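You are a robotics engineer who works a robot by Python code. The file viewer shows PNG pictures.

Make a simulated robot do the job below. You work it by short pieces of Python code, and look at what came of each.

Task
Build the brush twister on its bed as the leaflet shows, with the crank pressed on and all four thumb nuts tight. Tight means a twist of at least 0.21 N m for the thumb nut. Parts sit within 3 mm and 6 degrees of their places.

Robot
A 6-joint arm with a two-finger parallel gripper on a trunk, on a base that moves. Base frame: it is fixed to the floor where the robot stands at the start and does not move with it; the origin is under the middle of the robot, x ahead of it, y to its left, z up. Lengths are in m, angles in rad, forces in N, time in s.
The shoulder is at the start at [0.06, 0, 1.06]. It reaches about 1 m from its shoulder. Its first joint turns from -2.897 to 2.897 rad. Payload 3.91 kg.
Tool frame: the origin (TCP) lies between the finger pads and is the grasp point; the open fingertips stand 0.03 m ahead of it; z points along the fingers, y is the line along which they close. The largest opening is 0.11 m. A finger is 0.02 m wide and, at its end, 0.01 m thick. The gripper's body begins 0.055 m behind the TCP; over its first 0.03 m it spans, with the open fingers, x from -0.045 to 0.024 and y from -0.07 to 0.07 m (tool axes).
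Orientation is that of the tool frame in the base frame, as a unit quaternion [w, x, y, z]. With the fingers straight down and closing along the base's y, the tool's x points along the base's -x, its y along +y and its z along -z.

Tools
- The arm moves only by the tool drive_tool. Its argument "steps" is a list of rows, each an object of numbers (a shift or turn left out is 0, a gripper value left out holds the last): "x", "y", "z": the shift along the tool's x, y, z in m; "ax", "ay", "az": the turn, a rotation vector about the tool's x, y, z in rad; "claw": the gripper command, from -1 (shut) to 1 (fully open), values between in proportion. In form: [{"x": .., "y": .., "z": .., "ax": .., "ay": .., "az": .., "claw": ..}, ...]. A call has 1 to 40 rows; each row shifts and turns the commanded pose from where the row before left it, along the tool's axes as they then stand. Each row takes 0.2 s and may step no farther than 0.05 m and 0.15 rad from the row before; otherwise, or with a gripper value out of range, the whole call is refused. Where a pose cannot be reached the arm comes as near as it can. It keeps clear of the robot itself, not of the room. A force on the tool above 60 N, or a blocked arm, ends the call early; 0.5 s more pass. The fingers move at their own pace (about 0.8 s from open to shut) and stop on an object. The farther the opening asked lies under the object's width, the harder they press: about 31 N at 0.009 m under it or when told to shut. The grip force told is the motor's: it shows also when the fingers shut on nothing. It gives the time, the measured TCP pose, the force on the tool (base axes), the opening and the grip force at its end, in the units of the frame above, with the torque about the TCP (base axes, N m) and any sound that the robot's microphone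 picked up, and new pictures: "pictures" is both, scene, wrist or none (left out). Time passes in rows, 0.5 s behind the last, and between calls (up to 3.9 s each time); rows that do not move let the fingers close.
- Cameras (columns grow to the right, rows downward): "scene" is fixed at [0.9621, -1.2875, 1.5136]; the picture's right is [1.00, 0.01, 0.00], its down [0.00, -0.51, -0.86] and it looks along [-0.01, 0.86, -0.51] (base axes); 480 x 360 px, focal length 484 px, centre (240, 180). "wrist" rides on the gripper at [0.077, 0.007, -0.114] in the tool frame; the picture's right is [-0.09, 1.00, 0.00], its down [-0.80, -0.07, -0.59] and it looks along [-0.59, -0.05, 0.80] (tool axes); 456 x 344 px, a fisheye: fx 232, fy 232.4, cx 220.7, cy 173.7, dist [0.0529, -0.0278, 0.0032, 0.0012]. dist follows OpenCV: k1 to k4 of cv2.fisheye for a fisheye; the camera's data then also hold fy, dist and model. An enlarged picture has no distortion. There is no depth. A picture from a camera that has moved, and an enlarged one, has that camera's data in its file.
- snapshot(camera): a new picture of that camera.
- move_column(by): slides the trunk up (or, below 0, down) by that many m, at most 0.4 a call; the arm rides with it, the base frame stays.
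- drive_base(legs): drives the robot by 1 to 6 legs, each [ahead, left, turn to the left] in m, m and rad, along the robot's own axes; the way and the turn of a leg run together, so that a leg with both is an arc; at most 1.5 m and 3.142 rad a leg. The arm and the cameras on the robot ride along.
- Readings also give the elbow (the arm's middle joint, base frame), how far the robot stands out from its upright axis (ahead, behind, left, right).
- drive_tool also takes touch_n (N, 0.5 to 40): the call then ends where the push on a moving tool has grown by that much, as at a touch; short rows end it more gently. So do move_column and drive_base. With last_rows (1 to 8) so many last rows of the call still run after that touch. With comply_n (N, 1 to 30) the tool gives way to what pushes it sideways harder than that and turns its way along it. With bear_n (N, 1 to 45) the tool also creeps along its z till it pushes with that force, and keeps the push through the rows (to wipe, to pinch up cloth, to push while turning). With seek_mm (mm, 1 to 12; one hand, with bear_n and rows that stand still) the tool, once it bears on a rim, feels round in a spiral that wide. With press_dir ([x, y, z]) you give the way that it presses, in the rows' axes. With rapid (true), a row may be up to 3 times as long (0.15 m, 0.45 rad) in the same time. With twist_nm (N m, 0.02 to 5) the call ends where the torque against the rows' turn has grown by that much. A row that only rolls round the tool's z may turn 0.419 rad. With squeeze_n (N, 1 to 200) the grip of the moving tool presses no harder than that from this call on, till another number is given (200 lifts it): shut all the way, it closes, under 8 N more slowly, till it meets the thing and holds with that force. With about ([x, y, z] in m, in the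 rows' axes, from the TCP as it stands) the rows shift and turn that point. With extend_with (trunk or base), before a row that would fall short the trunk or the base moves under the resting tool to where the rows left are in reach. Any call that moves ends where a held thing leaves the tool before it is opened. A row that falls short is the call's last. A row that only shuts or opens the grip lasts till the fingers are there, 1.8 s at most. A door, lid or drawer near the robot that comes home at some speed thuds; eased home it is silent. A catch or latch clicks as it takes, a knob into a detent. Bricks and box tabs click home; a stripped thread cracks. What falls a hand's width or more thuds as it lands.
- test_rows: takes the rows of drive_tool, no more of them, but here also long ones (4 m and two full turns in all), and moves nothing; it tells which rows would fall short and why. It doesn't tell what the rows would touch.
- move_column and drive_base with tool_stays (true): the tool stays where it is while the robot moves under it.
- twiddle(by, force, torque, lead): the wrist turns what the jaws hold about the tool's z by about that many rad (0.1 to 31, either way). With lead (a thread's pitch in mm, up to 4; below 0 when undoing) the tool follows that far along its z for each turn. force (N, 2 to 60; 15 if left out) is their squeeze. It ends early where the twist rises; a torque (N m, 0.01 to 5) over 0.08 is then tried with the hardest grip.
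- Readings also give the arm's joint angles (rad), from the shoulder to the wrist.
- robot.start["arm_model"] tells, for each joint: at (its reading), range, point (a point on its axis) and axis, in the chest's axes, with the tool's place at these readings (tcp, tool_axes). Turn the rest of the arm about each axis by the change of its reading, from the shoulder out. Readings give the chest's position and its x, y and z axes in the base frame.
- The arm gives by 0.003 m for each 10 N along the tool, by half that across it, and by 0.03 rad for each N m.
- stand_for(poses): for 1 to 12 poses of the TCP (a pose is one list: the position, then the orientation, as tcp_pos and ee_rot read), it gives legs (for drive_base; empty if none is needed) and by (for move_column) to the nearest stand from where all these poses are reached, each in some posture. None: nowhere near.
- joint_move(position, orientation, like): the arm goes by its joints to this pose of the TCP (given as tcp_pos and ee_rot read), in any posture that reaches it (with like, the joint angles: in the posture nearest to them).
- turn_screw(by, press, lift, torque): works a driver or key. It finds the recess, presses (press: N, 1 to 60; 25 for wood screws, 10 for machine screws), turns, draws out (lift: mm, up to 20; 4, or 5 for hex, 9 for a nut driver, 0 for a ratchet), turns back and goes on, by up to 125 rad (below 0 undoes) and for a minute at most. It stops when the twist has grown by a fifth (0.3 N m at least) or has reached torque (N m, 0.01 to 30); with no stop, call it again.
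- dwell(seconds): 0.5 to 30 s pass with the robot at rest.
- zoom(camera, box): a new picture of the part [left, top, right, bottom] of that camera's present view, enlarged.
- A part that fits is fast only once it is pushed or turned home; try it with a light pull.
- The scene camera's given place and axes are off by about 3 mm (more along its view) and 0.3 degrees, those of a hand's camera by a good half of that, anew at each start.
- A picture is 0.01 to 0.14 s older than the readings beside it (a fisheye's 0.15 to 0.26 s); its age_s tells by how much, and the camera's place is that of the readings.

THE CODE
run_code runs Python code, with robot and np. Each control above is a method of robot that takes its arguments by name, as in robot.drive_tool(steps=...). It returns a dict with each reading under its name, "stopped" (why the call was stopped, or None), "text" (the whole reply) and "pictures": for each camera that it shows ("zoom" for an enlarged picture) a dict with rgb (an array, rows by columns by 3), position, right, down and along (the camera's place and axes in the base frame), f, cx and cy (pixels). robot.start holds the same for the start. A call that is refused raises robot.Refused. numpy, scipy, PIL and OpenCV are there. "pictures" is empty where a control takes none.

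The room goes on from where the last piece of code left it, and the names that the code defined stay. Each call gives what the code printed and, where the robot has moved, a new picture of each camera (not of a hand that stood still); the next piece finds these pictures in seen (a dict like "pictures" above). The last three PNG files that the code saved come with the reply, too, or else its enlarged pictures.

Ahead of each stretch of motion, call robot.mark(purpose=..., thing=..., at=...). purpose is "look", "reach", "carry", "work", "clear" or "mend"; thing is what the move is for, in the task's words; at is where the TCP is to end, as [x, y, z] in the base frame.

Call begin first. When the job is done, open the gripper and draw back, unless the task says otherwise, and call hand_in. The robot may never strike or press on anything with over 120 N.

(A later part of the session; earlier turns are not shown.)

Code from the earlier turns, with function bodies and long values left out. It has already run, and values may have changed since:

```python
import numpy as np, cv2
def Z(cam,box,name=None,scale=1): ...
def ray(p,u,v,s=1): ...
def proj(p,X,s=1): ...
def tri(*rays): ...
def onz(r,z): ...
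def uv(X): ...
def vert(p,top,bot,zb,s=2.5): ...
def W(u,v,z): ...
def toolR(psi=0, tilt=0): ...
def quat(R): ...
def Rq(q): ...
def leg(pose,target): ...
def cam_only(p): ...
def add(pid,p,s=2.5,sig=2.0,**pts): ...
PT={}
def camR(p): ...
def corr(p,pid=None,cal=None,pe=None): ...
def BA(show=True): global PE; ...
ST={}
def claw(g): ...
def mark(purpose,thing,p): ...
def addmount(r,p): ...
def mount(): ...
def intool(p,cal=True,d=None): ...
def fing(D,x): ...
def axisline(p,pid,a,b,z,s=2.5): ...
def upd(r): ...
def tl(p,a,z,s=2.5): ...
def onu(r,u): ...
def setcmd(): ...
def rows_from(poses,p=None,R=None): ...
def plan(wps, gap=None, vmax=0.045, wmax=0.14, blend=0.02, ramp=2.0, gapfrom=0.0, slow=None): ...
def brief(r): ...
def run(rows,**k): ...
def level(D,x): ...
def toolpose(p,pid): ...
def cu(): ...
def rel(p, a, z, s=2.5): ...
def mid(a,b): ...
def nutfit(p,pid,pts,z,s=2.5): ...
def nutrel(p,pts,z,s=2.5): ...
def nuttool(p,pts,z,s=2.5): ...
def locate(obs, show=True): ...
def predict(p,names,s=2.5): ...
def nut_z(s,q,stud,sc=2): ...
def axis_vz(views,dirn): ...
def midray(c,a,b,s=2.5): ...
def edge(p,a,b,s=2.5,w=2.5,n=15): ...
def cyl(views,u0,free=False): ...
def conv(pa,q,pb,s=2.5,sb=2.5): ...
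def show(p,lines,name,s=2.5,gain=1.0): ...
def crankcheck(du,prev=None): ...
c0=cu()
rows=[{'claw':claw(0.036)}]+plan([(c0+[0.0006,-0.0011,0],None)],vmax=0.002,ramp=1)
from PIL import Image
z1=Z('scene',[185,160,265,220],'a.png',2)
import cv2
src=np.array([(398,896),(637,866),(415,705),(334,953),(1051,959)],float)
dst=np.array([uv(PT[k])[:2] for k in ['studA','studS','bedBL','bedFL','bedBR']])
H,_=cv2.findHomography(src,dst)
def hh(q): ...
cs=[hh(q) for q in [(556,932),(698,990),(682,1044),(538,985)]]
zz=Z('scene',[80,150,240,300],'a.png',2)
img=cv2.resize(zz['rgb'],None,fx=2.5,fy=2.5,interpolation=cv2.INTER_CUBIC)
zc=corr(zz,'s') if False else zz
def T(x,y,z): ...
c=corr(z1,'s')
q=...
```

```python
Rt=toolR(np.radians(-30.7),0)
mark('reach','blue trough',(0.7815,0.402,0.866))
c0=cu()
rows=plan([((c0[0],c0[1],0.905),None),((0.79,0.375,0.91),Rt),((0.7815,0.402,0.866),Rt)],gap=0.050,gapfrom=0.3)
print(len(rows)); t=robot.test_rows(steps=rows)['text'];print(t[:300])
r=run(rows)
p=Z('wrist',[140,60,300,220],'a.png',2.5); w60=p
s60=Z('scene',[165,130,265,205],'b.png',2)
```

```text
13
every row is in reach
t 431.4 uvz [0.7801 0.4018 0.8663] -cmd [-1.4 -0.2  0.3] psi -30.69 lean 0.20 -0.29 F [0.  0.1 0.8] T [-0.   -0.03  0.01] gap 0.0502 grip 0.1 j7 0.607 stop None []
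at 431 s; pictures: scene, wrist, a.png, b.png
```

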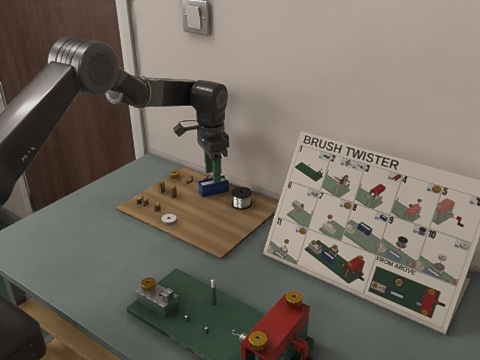

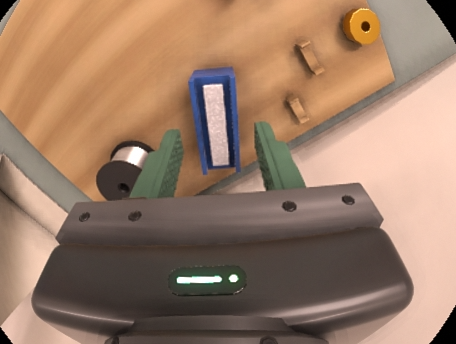

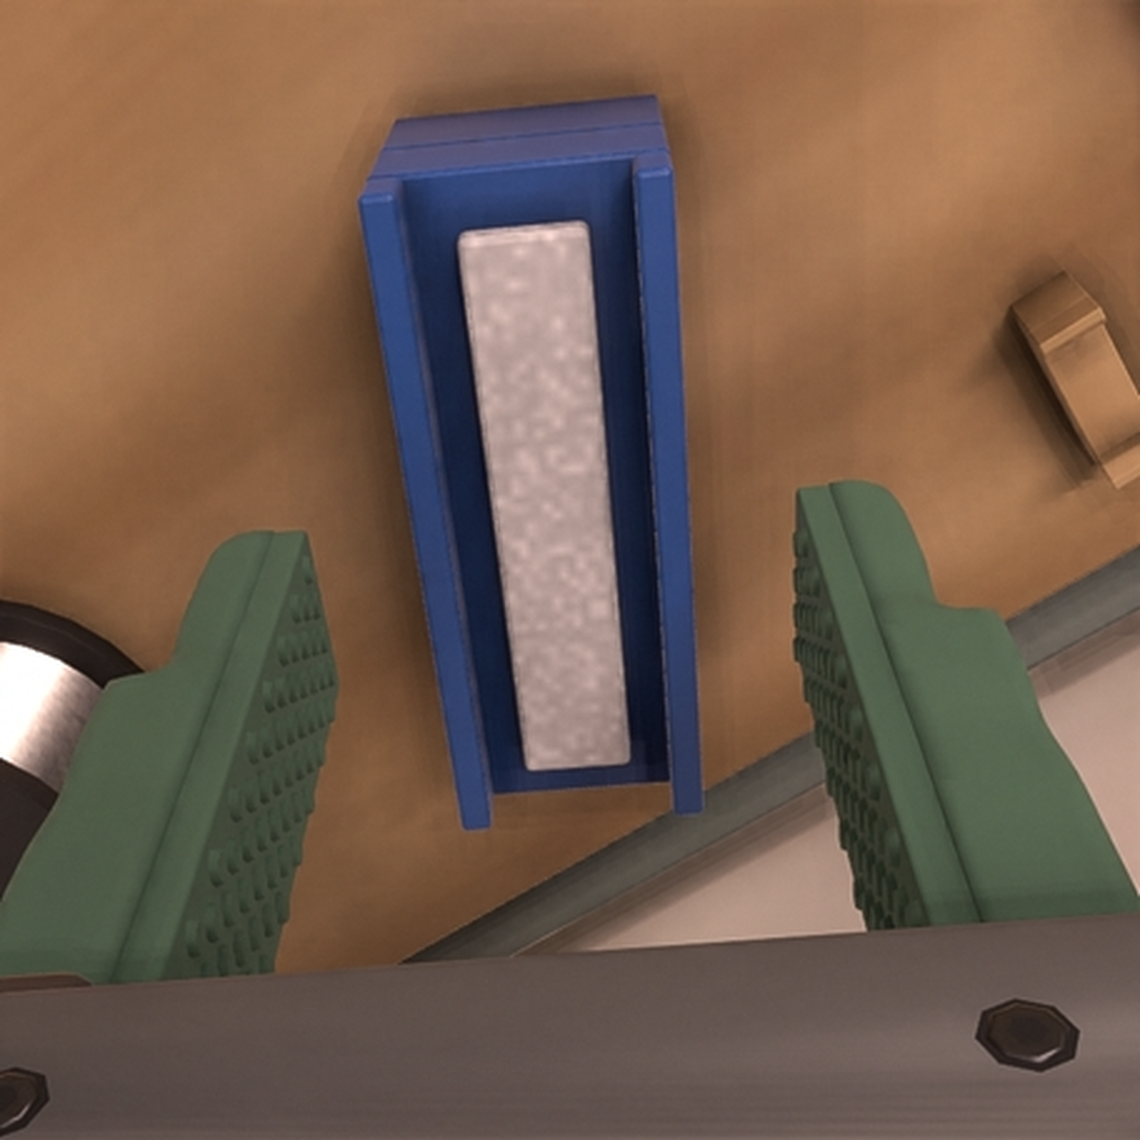

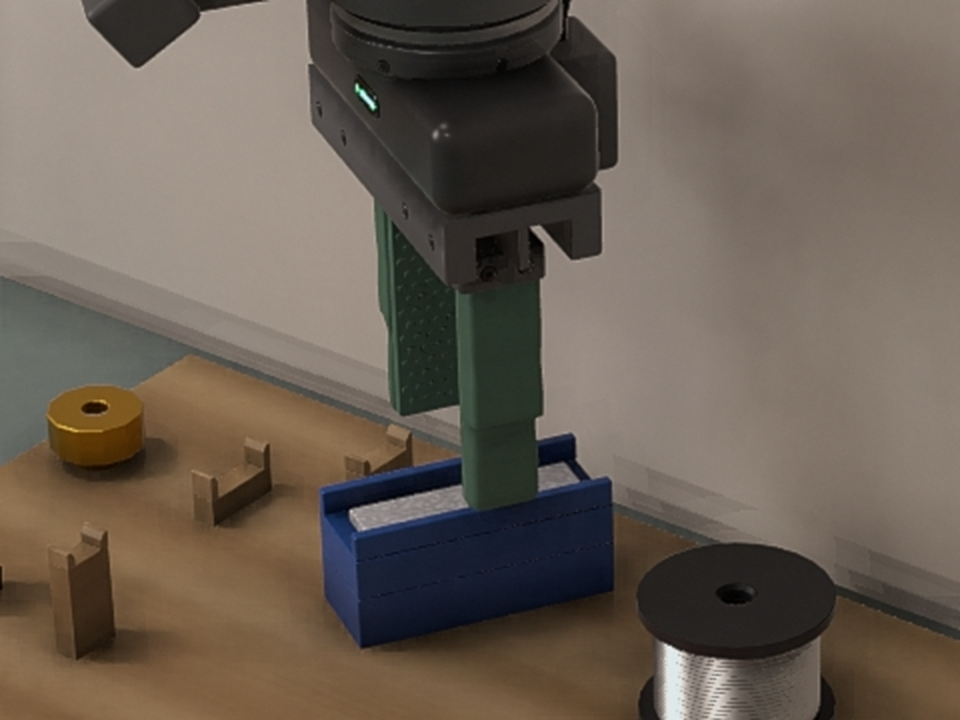

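```python
cs=[(360,199),(674,171),(705,812),(463,830)]
Q=np.array([rel(w60,q,0.8237) for q in cs]);print(Q.round(4),Q.mean(0).round(4))
T_=np.array([tl(w60,q,ST['p'][2]-0.8237) for q in cs]);print(T_.round(4),T_.mean(0).round(4))
print('ang',np.degrees(np.arctan2(*( (T_[0]+T_[1]-T_[2]-T_[3])[[1,0]]))))
print([tl(w60,q,ST['p'][2]-0.7867).round(4) for q in [(397,120),(657,96)]])
w61=Z('wrist',[332,0,392,60],'a.png',2)
```

```text
[[-0.0055 -0.0416 -0.0426]
 [-0.0324 -0.0255 -0.0426]
 [ 0.0076  0.0422 -0.0426]
 [ 0.0349  0.0261 -0.0426]] [ 0.0012  0.0003 -0.0426]
[[ 0.0386 -0.0163  0.0426]
 [ 0.0384  0.0151  0.0426]
 [-0.0404  0.0153  0.0426]
 [-0.0404 -0.0165  0.0426]] [-0.001  -0.0006  0.0426]
ang 0.019391566299582226
[array([ 0.0386, -0.016 ,  0.0796]), array([0.0384, 0.0152, 0.0796])]
at 431 s; pictures: a.png
```

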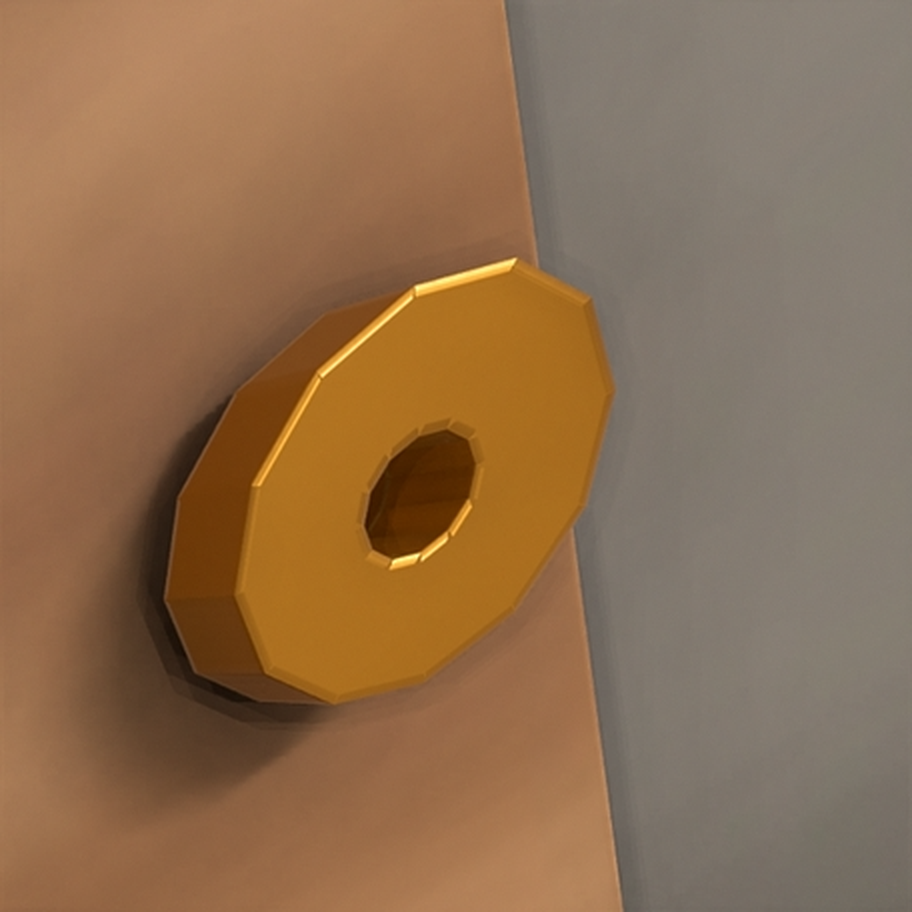

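```python
nv=[(255,487),(319,375),(414,289),(517,260),(591,299),(613,392),(583,506),(514,609),(427,680),(336,702),(266,672),(238,596)]
print(nutrel(w61,nv,0.804,2), uv(ST['p']))
mark('reach','blue trough',(0.7815,0.402,0.826))
rows=plan([((0.7815,0.402,0.826),Rt)],vmax=0.02)
r=run(rows+[{},{'claw':-1}])
w62=Z('wrist',[140,40,300,200],'a.png',2.5)
```

```text
(array([-0.1419, -0.0034,  0.0147]), np.float64(6.8280555387161925)) [0.7801 0.4018 0.8663]
t 433.5 uvz [0.781  0.4021 0.8261] -cmd [-0.5  0.1  0.1] psi -30.80 lean 0.06 -0.07 F [ 0.5  0.5 -0.6] T [ 0.   -0.02  0.01] gap 0.0317 grip 31.2 j7 0.604 stop None ['mean force: [0.03, 0.13, 0.09]']
at 434 s; pictures: scene, wrist, a.png
```

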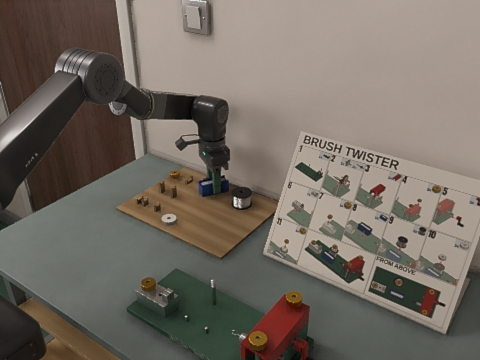

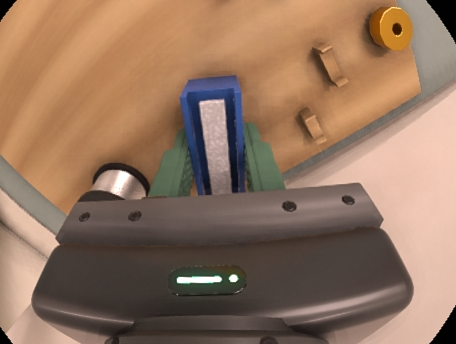

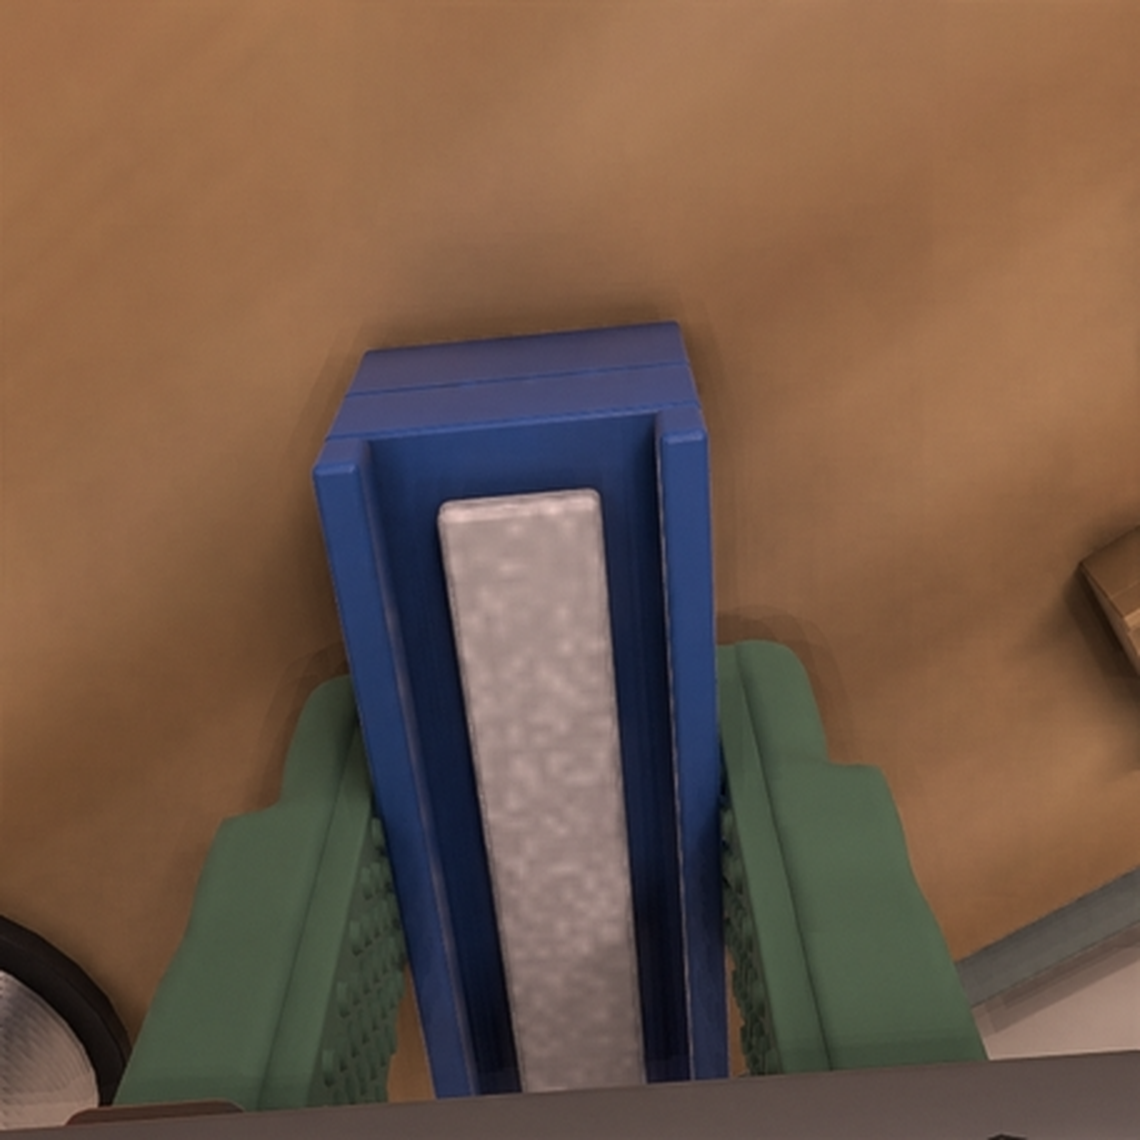

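```python
zt=ST['p'][2]-0.8237
print([tl(w62,q,zt).round(4) for q in [(313,473),(708,436)]],[tl(w62,q,ST['p'][2]-0.7867).round(4) for q in [(367,352),(679,322)]])
Rb=toolR(np.radians(-90),0)
mark('carry','blue trough',(1.0685,-0.0136,0.858))
c0=cu()
rows=plan([((c0[0],c0[1]-0.004,0.90),None),((1.0685,-0.0136,0.925),Rb),((1.0685,-0.0136,0.858),Rb,0.025)])
print(len(rows),robot.test_rows(steps=rows)['text'][:200])
r=run(rows)
w63=Z('wrist',[140,40,300,200],'a.png',2.5)
s63=Z('scene',[150,280,250,355],'b.png',2)
```

```text
[array([ 0.0397, -0.0159,  0.0024]), array([0.0398, 0.0157, 0.0024])] [array([ 0.0401, -0.0157,  0.0394]), array([0.0401, 0.0158, 0.0394])]
18 every row is in reach
t 438.1 uvz [ 1.0685 -0.0149  0.859 ] -cmd [ 0.  -1.3  1. ] psi -89.94 lean -0.15 0.04 F [ 0.   0.3 -1.3] T [-0.02 -0.    0.01] gap 0.0317 grip 30.8 j7 0.946 stop None []
at 438 s; pictures: scene, wrist, a.png, b.png
```

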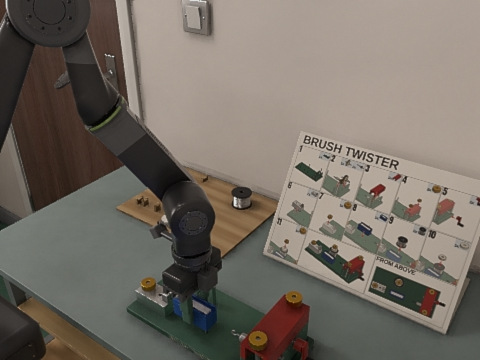

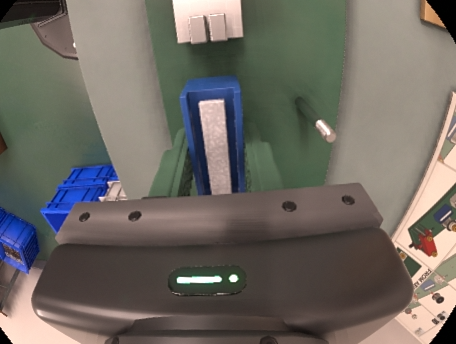

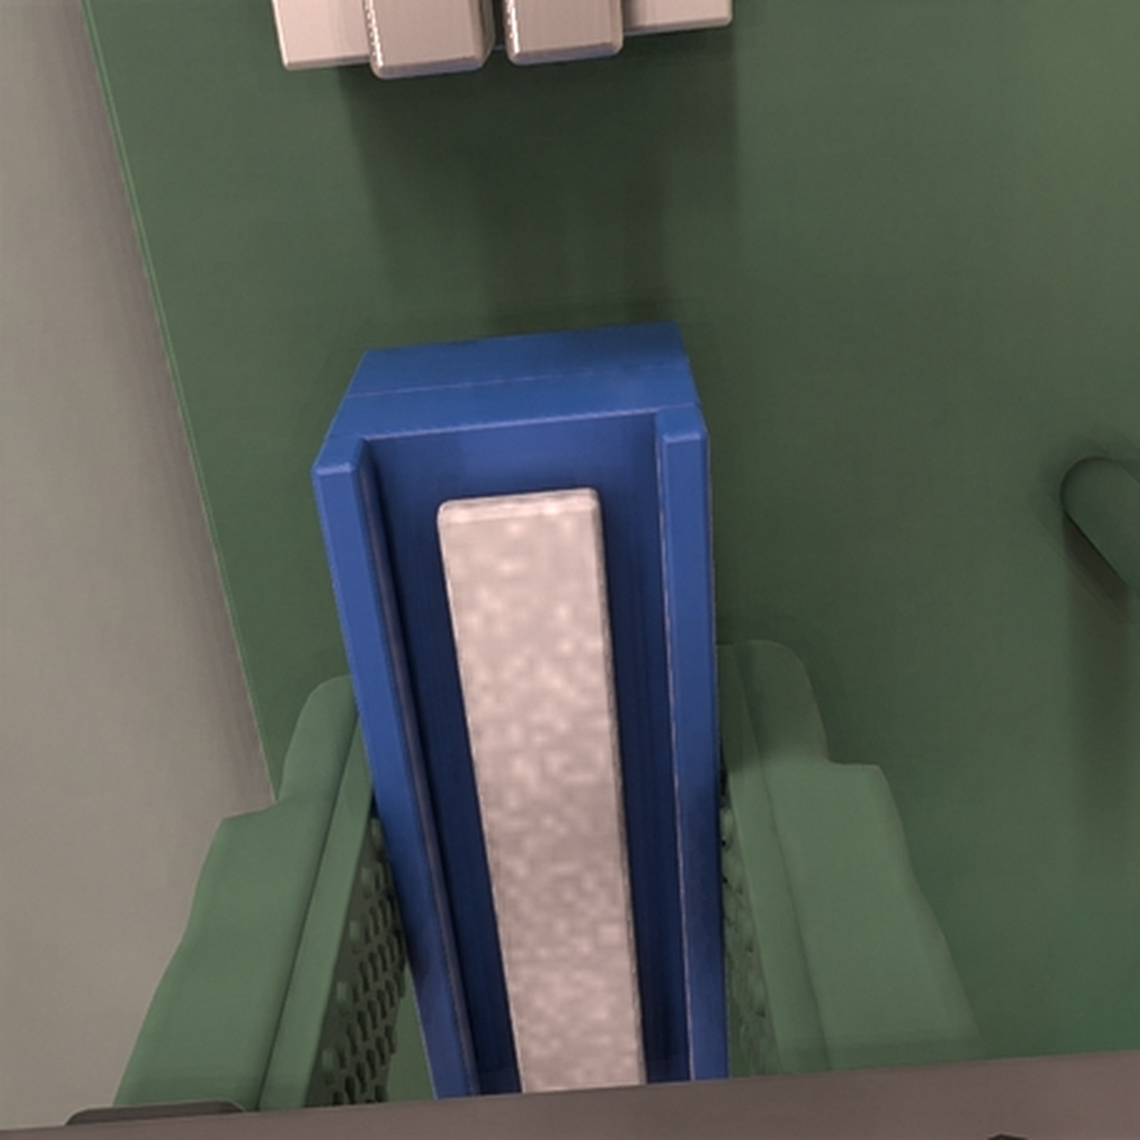

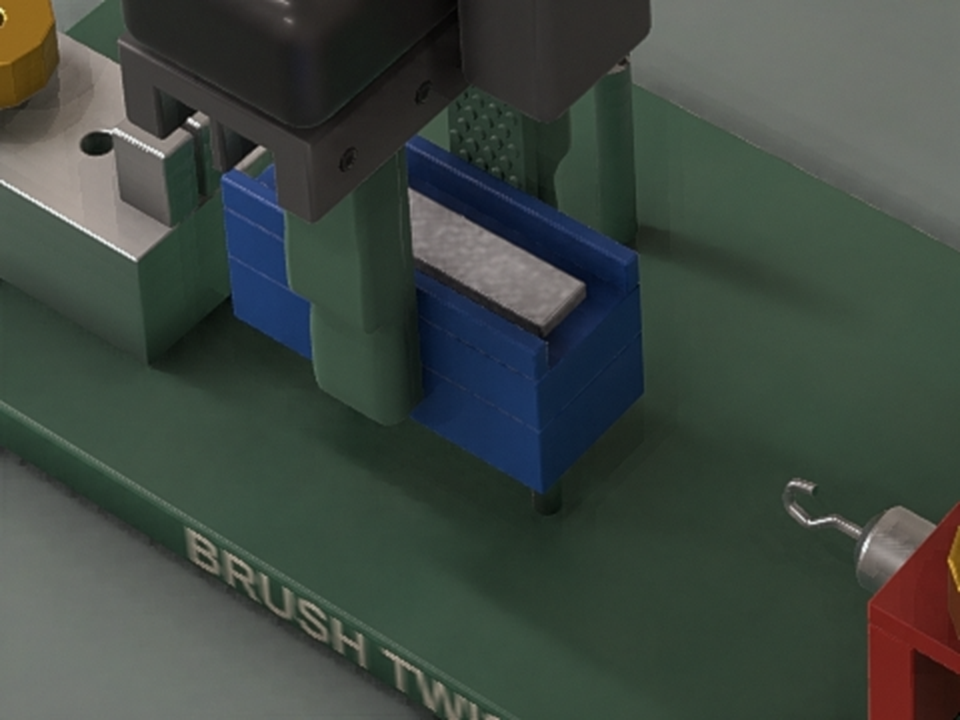

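```python
w64=Z('wrist',[280,85,350,155],'a.png',2.5)
w65=Z('wrist',[160,0,260,70],'b.png',2.5)
print(predict(w64,['studS'],2.5))
print(rel(w63,(286,69),0.8237),rel(w63,(732,22),0.8237))
print([k for k in PT])
```

```text
{'studS': [756.0, 881.0]}
[-0.0651 -0.0181 -0.0353] [-0.0651  0.0213 -0.0353]
['nut2', 'nut3', 'washer', 'nut4', 'gearend', 'pinend', 'covh1', 'cov1', 'bl4b', 'blkH', 'blk1', 'blk2', 'blk3', 'blk4', 'blk3b', 'cov2', 'cov1b', 'studA', 'pin1', 'pin2', 'bedFL', 'bedBL', 'studS', 'pin3', 'studN', 'wiBL', 'wiBR', 'wiFL', 'spool', 'covh2', 'cov4', 'blkh', 'cov3', 'gearend2', 'studR', 'chuck1', 'chuck2', 'phubL', 'phubR', 'woFL', 'woFR', 'wiFR', 'bl2', 'bl3', 'nut1', 'bl1', 'bl4', 'bedBR', 'shaft', 'cFR', 'cFL', 'cBR']
at 438 s; pictures: a.png, b.png
```

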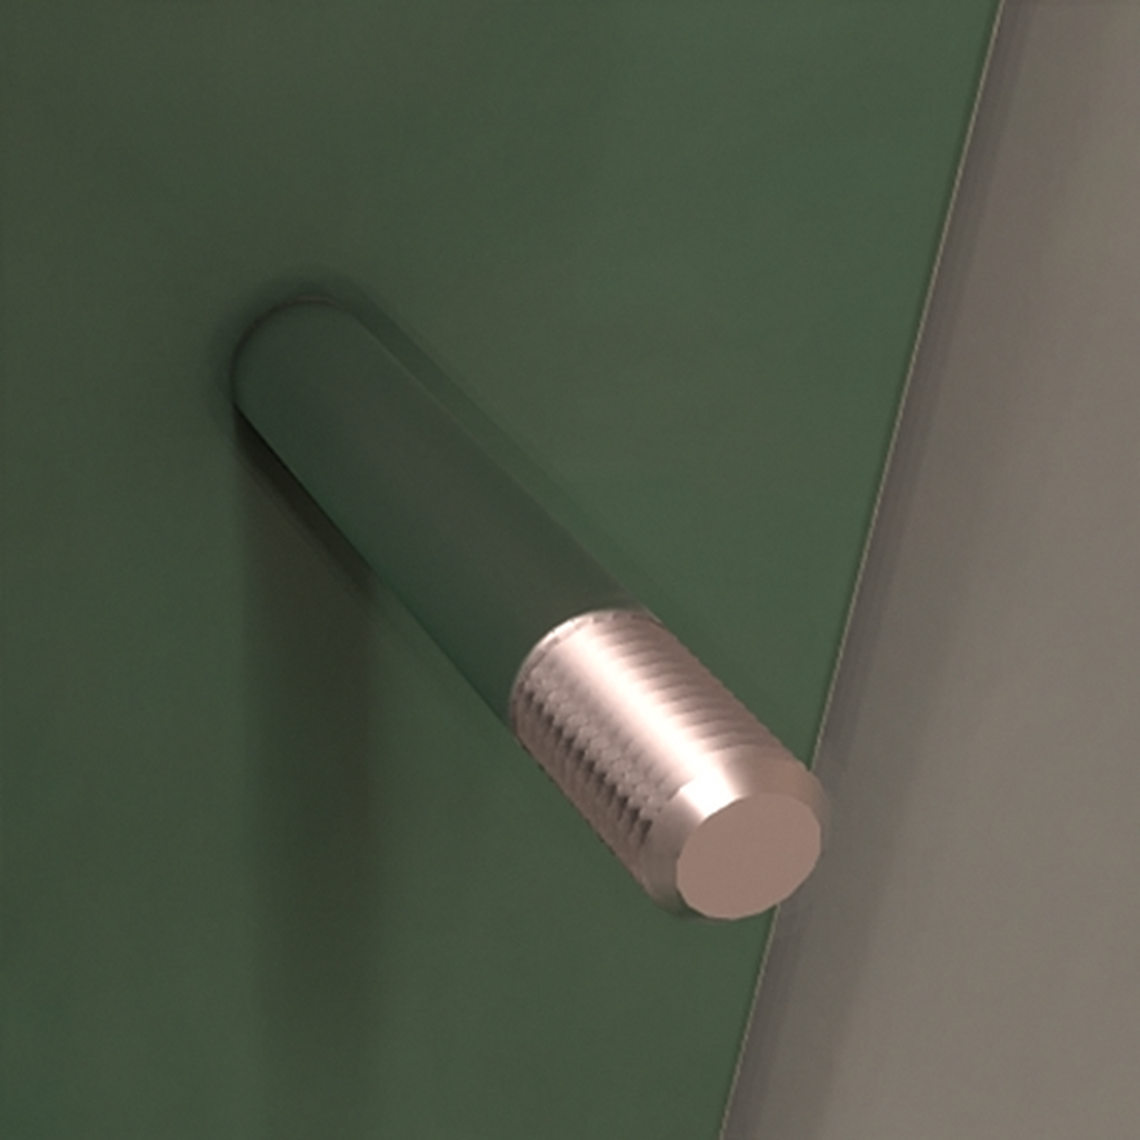

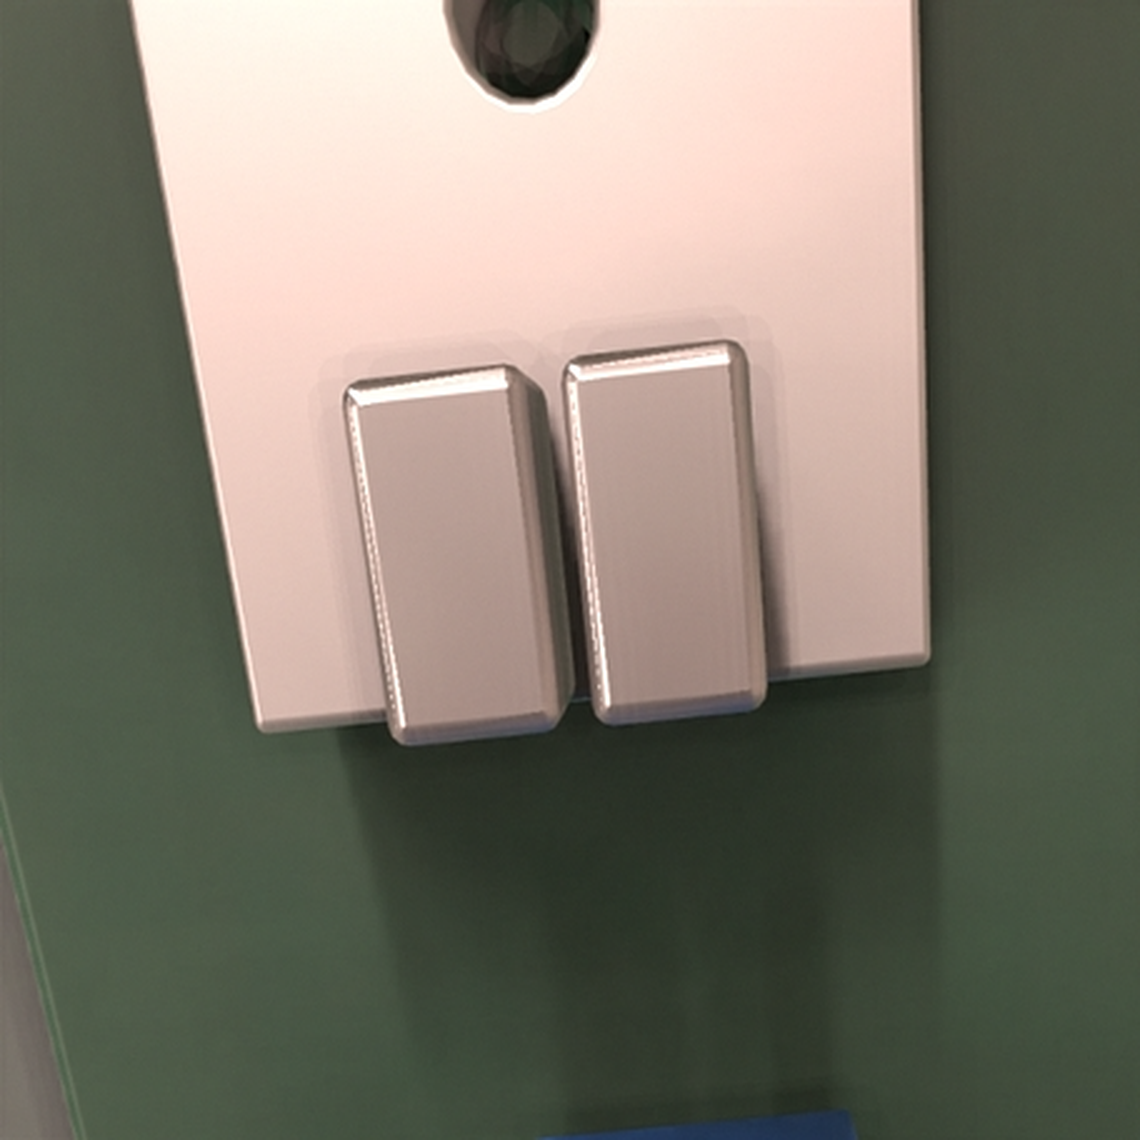

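```python
sS=uv(PT['studS'])
PT['studSb']=W(sS[0],sS[1],0.7927)
a=rel(w64,(749,857),0.8583);b=rel(w64,(298,362),0.7927)
print('tcp from stud top',(sS-a).round(4),'from base',(sS-b).round(4))
e1=rel(w65,(259,731),0.8237);e2=rel(w65,(930,663),0.8237);print(e1,e2,(e1+e2)/2)
tp,tR=locate([(w64,2.5,{'studS':(749,857),'studSb':(298,362)})])
print(uv(tp))
# scene check of trough corners
c=corr(s63,'s')
zb=ST['p'][2]-0.0394
for q,z in [((542,491),zb),((644,394),zb),((235,316),zb),((538,350),zb+0.037),((637,255),zb+0.037),((223,178),zb+.037)]:
    print(uv(onz(ray(c,*q,2),z)).round(4))
print(uv(onz(ray(c,548,504,2),0.7927)).round(4))
```

```text
tcp from stud top [ 1.0697 -0.0144  0.859 ] from base [ 1.0696 -0.0147  0.9246]
[-0.0651 -0.0182 -0.0353] [-0.065   0.0212 -0.0353] [-0.0651  0.0015 -0.0353]
located [ 1.0693 -0.0148  0.8597] corr mm [0.79 0.12 0.7 ] res [ 0.5  0.1 -0.6  0.2]
[ 1.0693 -0.0148  0.8597]
[ 1.1072 -0.0295  0.8196]
[1.1079 0.0013 0.8196]
[ 1.0285 -0.0302  0.8196]
[ 1.1073 -0.0286  0.8566]
[1.1073 0.0015 0.8566]
[ 1.0283 -0.0296  0.8566]
[ 1.094  -0.013   0.7927]
at 438 s; pictures: none, as the robot has not moved
```

```python
mark('carry','blue trough',(1.0688,-0.0136,0.832))
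r=run(plan([((1.0688,-0.0127,0.8478),Rb)],vmax=0.006))
w66=Z('wrist',[280,85,360,165],'a.png',2.5)
print(predict(w66,['studS','studSb'],2.5))
s66=Z('scene',[150,280,250,355],'b.png',2)
```

```text
t 439.2 uvz [ 1.0674 -0.0129  0.8479] -cmd [-1.4 -0.2  0.1] psi -89.89 lean -0.24 0.05 F [-0.5 -0.8 -0.7] T [-0.01  0.01  0.02] gap 0.0317 grip 31.3 j7 0.948 stop None []
{'studS': [699.0, 928.0], 'studSb': [274.0, 436.0]}
at 439 s; pictures: scene, wrist, a.png, b.png
```

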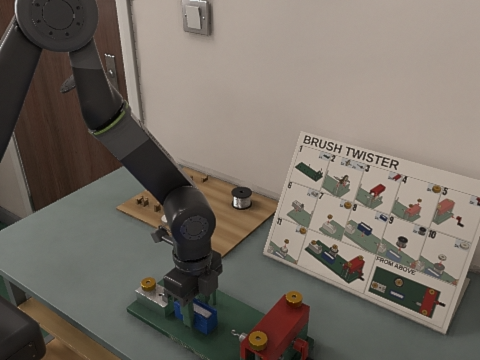

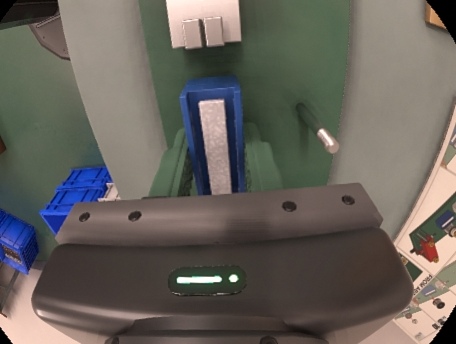

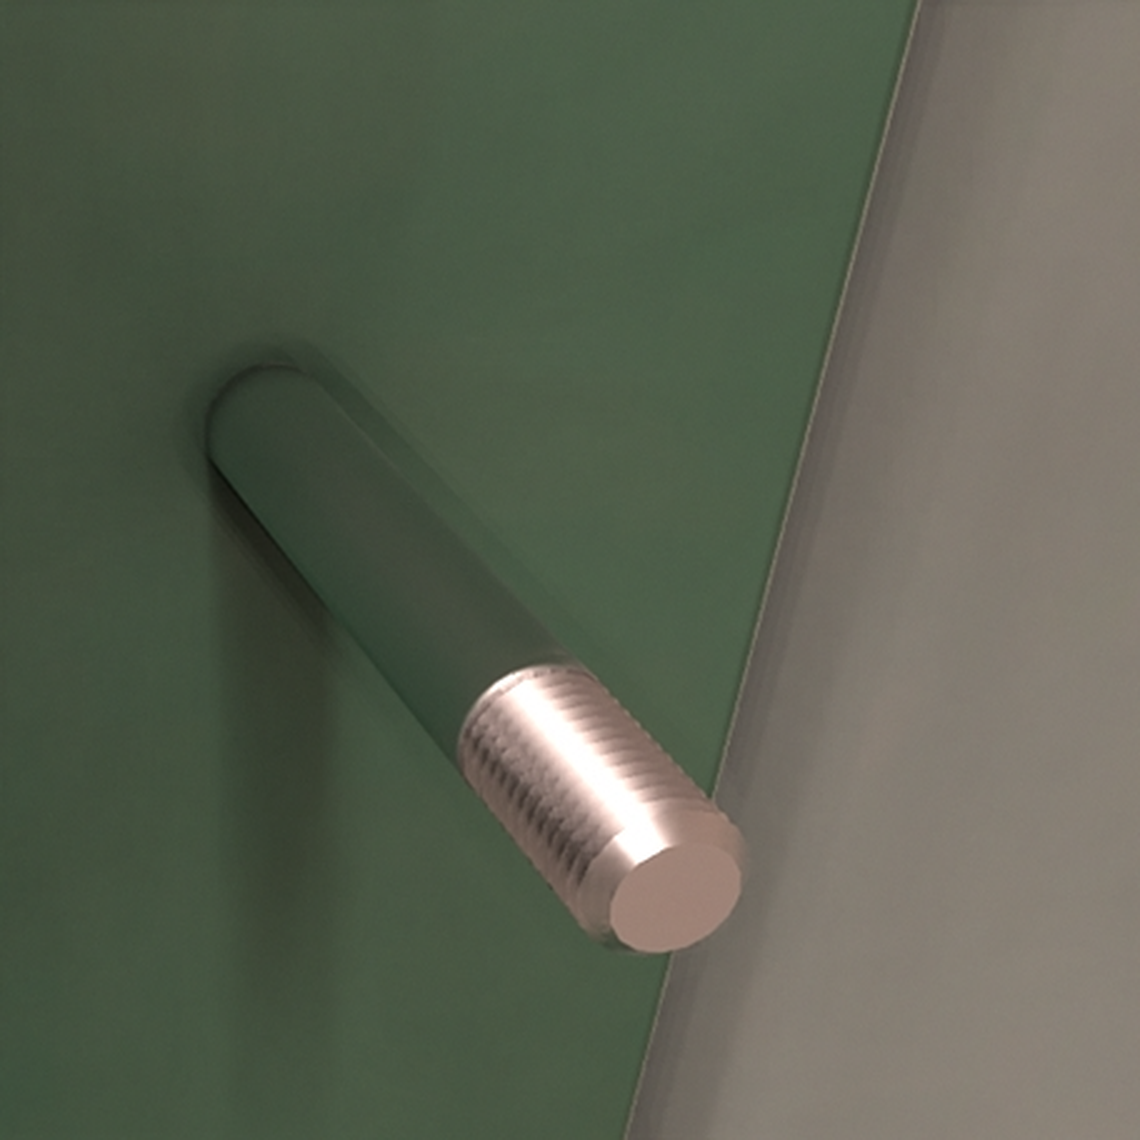

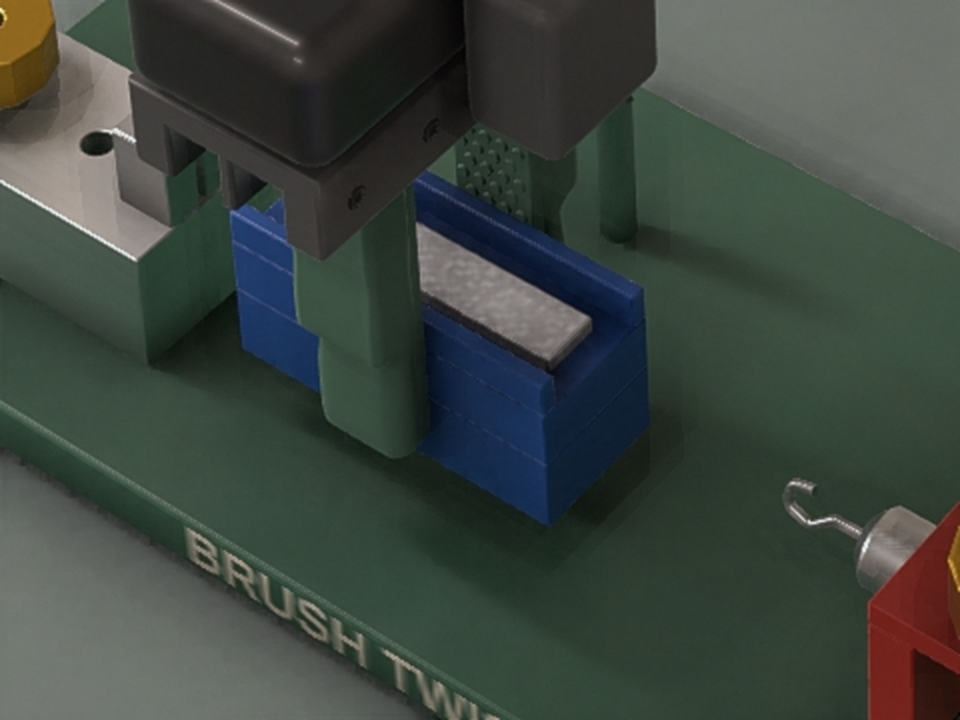

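```python
tp,tR=locate([(w66,2.5,{'studS':(675,896),'studSb':(267,422)})])
c=corr(s66,'s')
zb=ST['p'][2]-0.0394
for q,z in [((549,525),zb),((650,426),zb),((243,348),zb),((545,385),zb+0.037),((642,288),zb+0.037),((232,212),zb+.037)]:
    print(uv(onz(ray(c,*q,2),z)).round(4))
print(uv(onz(ray(c,619,231,2),0.7927)).round(4))
```

```text
located [ 1.0679 -0.0127  0.8499] corr mm [0.47 0.24 1.99] res [ 1.4  1.1 -2.  -1.1]
[ 1.1069 -0.0277  0.8085]
[1.1074 0.0035 0.8085]
[ 1.0277 -0.0282  0.8085]
[ 1.1069 -0.0267  0.8455]
[1.1065 0.0037 0.8455]
[ 1.0278 -0.0276  0.8455]
[1.0591 0.0538 0.7927]
at 439 s; pictures: none, as the robot has not moved
```

```python
rows=plan([((1.0705,-0.0136,0.8472),Rb)],vmax=0.003)
r=run(rows+[{}]+[{'z':0.003}]*5+[{'z':0.002}]*1,touch_n=8)
s67=Z('scene',[150,280,250,355],'b.png',2)
```

```text
t 441.2 uvz [ 1.0697 -0.0142  0.8337] -cmd [-0.8 -0.6  3.5] psi -89.97 lean -0.09 -0.02 F [-2.1  0.   5.6] T [-0.06 -0.08 -0.01] gap 0.0317 grip 31.4 j7 0.949 stop None []
at 441 s; pictures: scene, wrist, b.png
```

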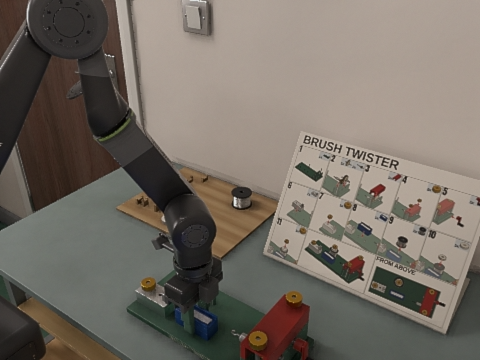

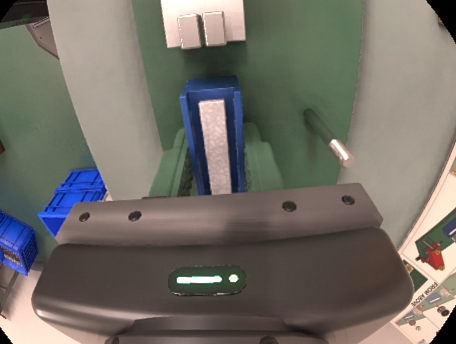

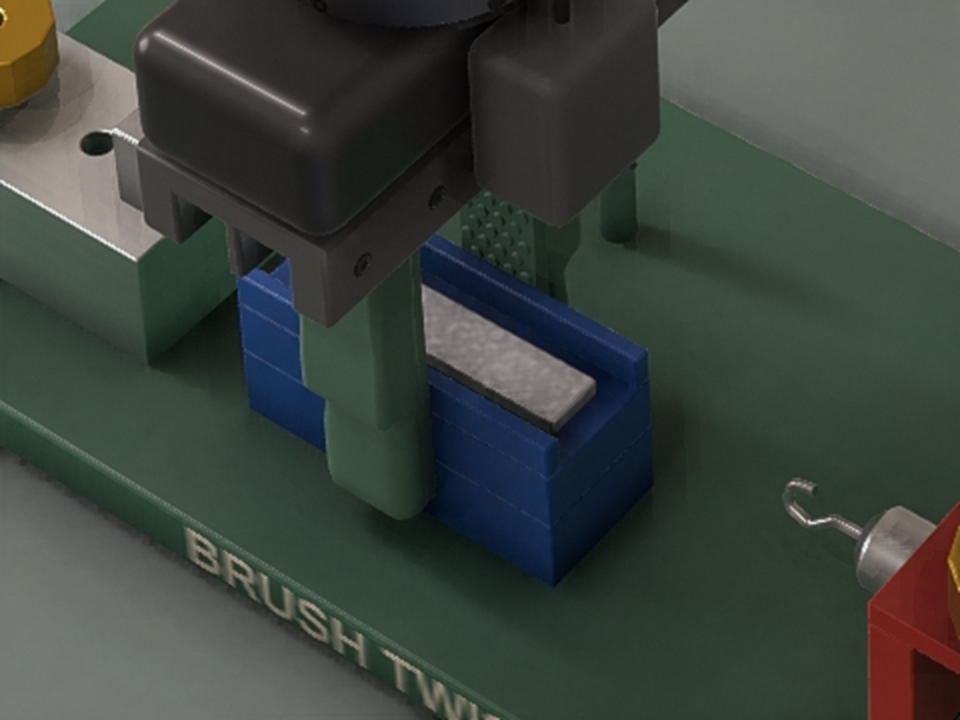

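```python
c=corr(s67,'s')
for zb in (0.7927,0.7943):
  print([uv(onz(ray(c,*q,2),z)).round(4).tolist() for q,z in [((555,586),zb),((653,487),zb),((250,408),zb)]])
w67=Z('wrist',[290,95,370,175],'a.png',2.5)
print(predict(w67,['studS','studSb'],2.5))
```

```text
[[1.1081, -0.0282, 0.7927], [1.1083, 0.0026, 0.7927], [1.0287, -0.0288, 0.7927]]
[[1.109, -0.0293, 0.7943], [1.1092, 0.0015, 0.7943], [1.0298, -0.0299, 0.7943]]
{'studS': [758.0, 925.0], 'studSb': [248.0, 363.0]}
at 441 s; pictures: a.png
```

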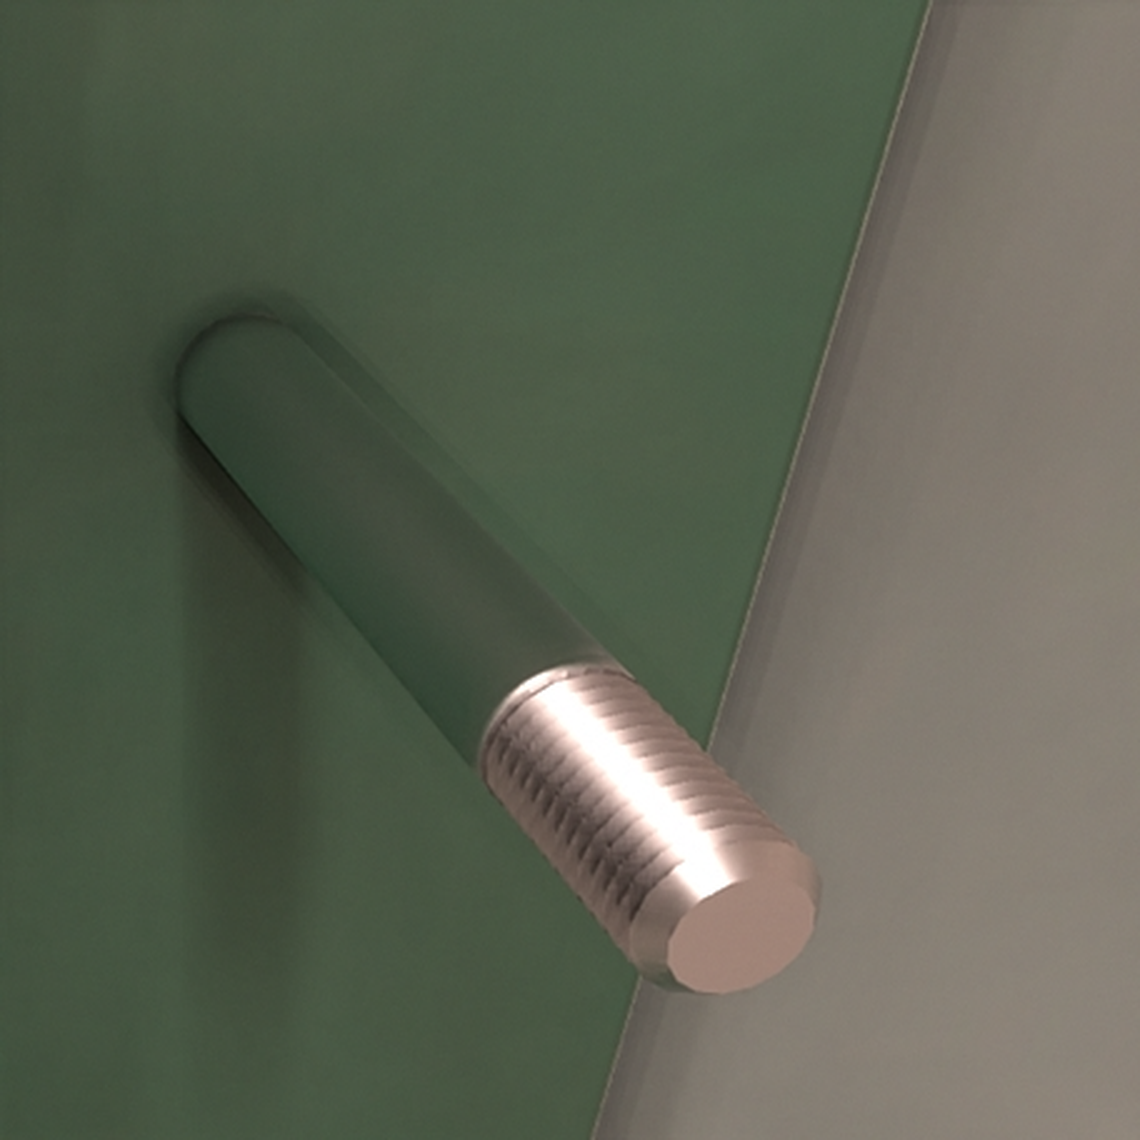

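```python
mark('clear','blue trough',(1.0697,-0.0138,0.905))
c0=cu()
R0=toolR(0,0)
r=run([{'z':-0.002,'claw':claw(0.048)},{}])
mark('reach','spool',(0.8828,0.3958,0.868))
rows=plan([((c0[0],c0[1],0.91),None),((0.890,0.375,0.91),R0),((0.8828,0.3958,0.868),R0)],gap=0.076,gapfrom=0.3)
print(len(rows),robot.test_rows(steps=rows)['text'][:200])
r=run(rows)
w68=Z('wrist',[150,60,290,200],'a.png',2.5)
s68=Z('scene',[150,280,250,355],'b.png',2)
```

```text
t 442.1 uvz [ 1.0691 -0.0133  0.8317] -cmd [-1.4  0.3 -0.5] psi -89.94 lean -0.10 -0.14 F [-0.7 -0.2  0.4] T [ 0.   -0.02  0.03] gap 0.0479 grip 0.3 j7 0.949 stop None []
16 every row is in reach
t 445.8 uvz [0.8808 0.3958 0.8695] -cmd [-2.   0.   1.5] psi -0.21 lean 0.20 -0.26 F [ 1.2 -1.1  0.5] T [ 0.01 -0.   -0.01] gap 0.0758 grip 0.1 j7 -0.065 stop None []
at 446 s; pictures: scene, wrist, a.png, b.png
```

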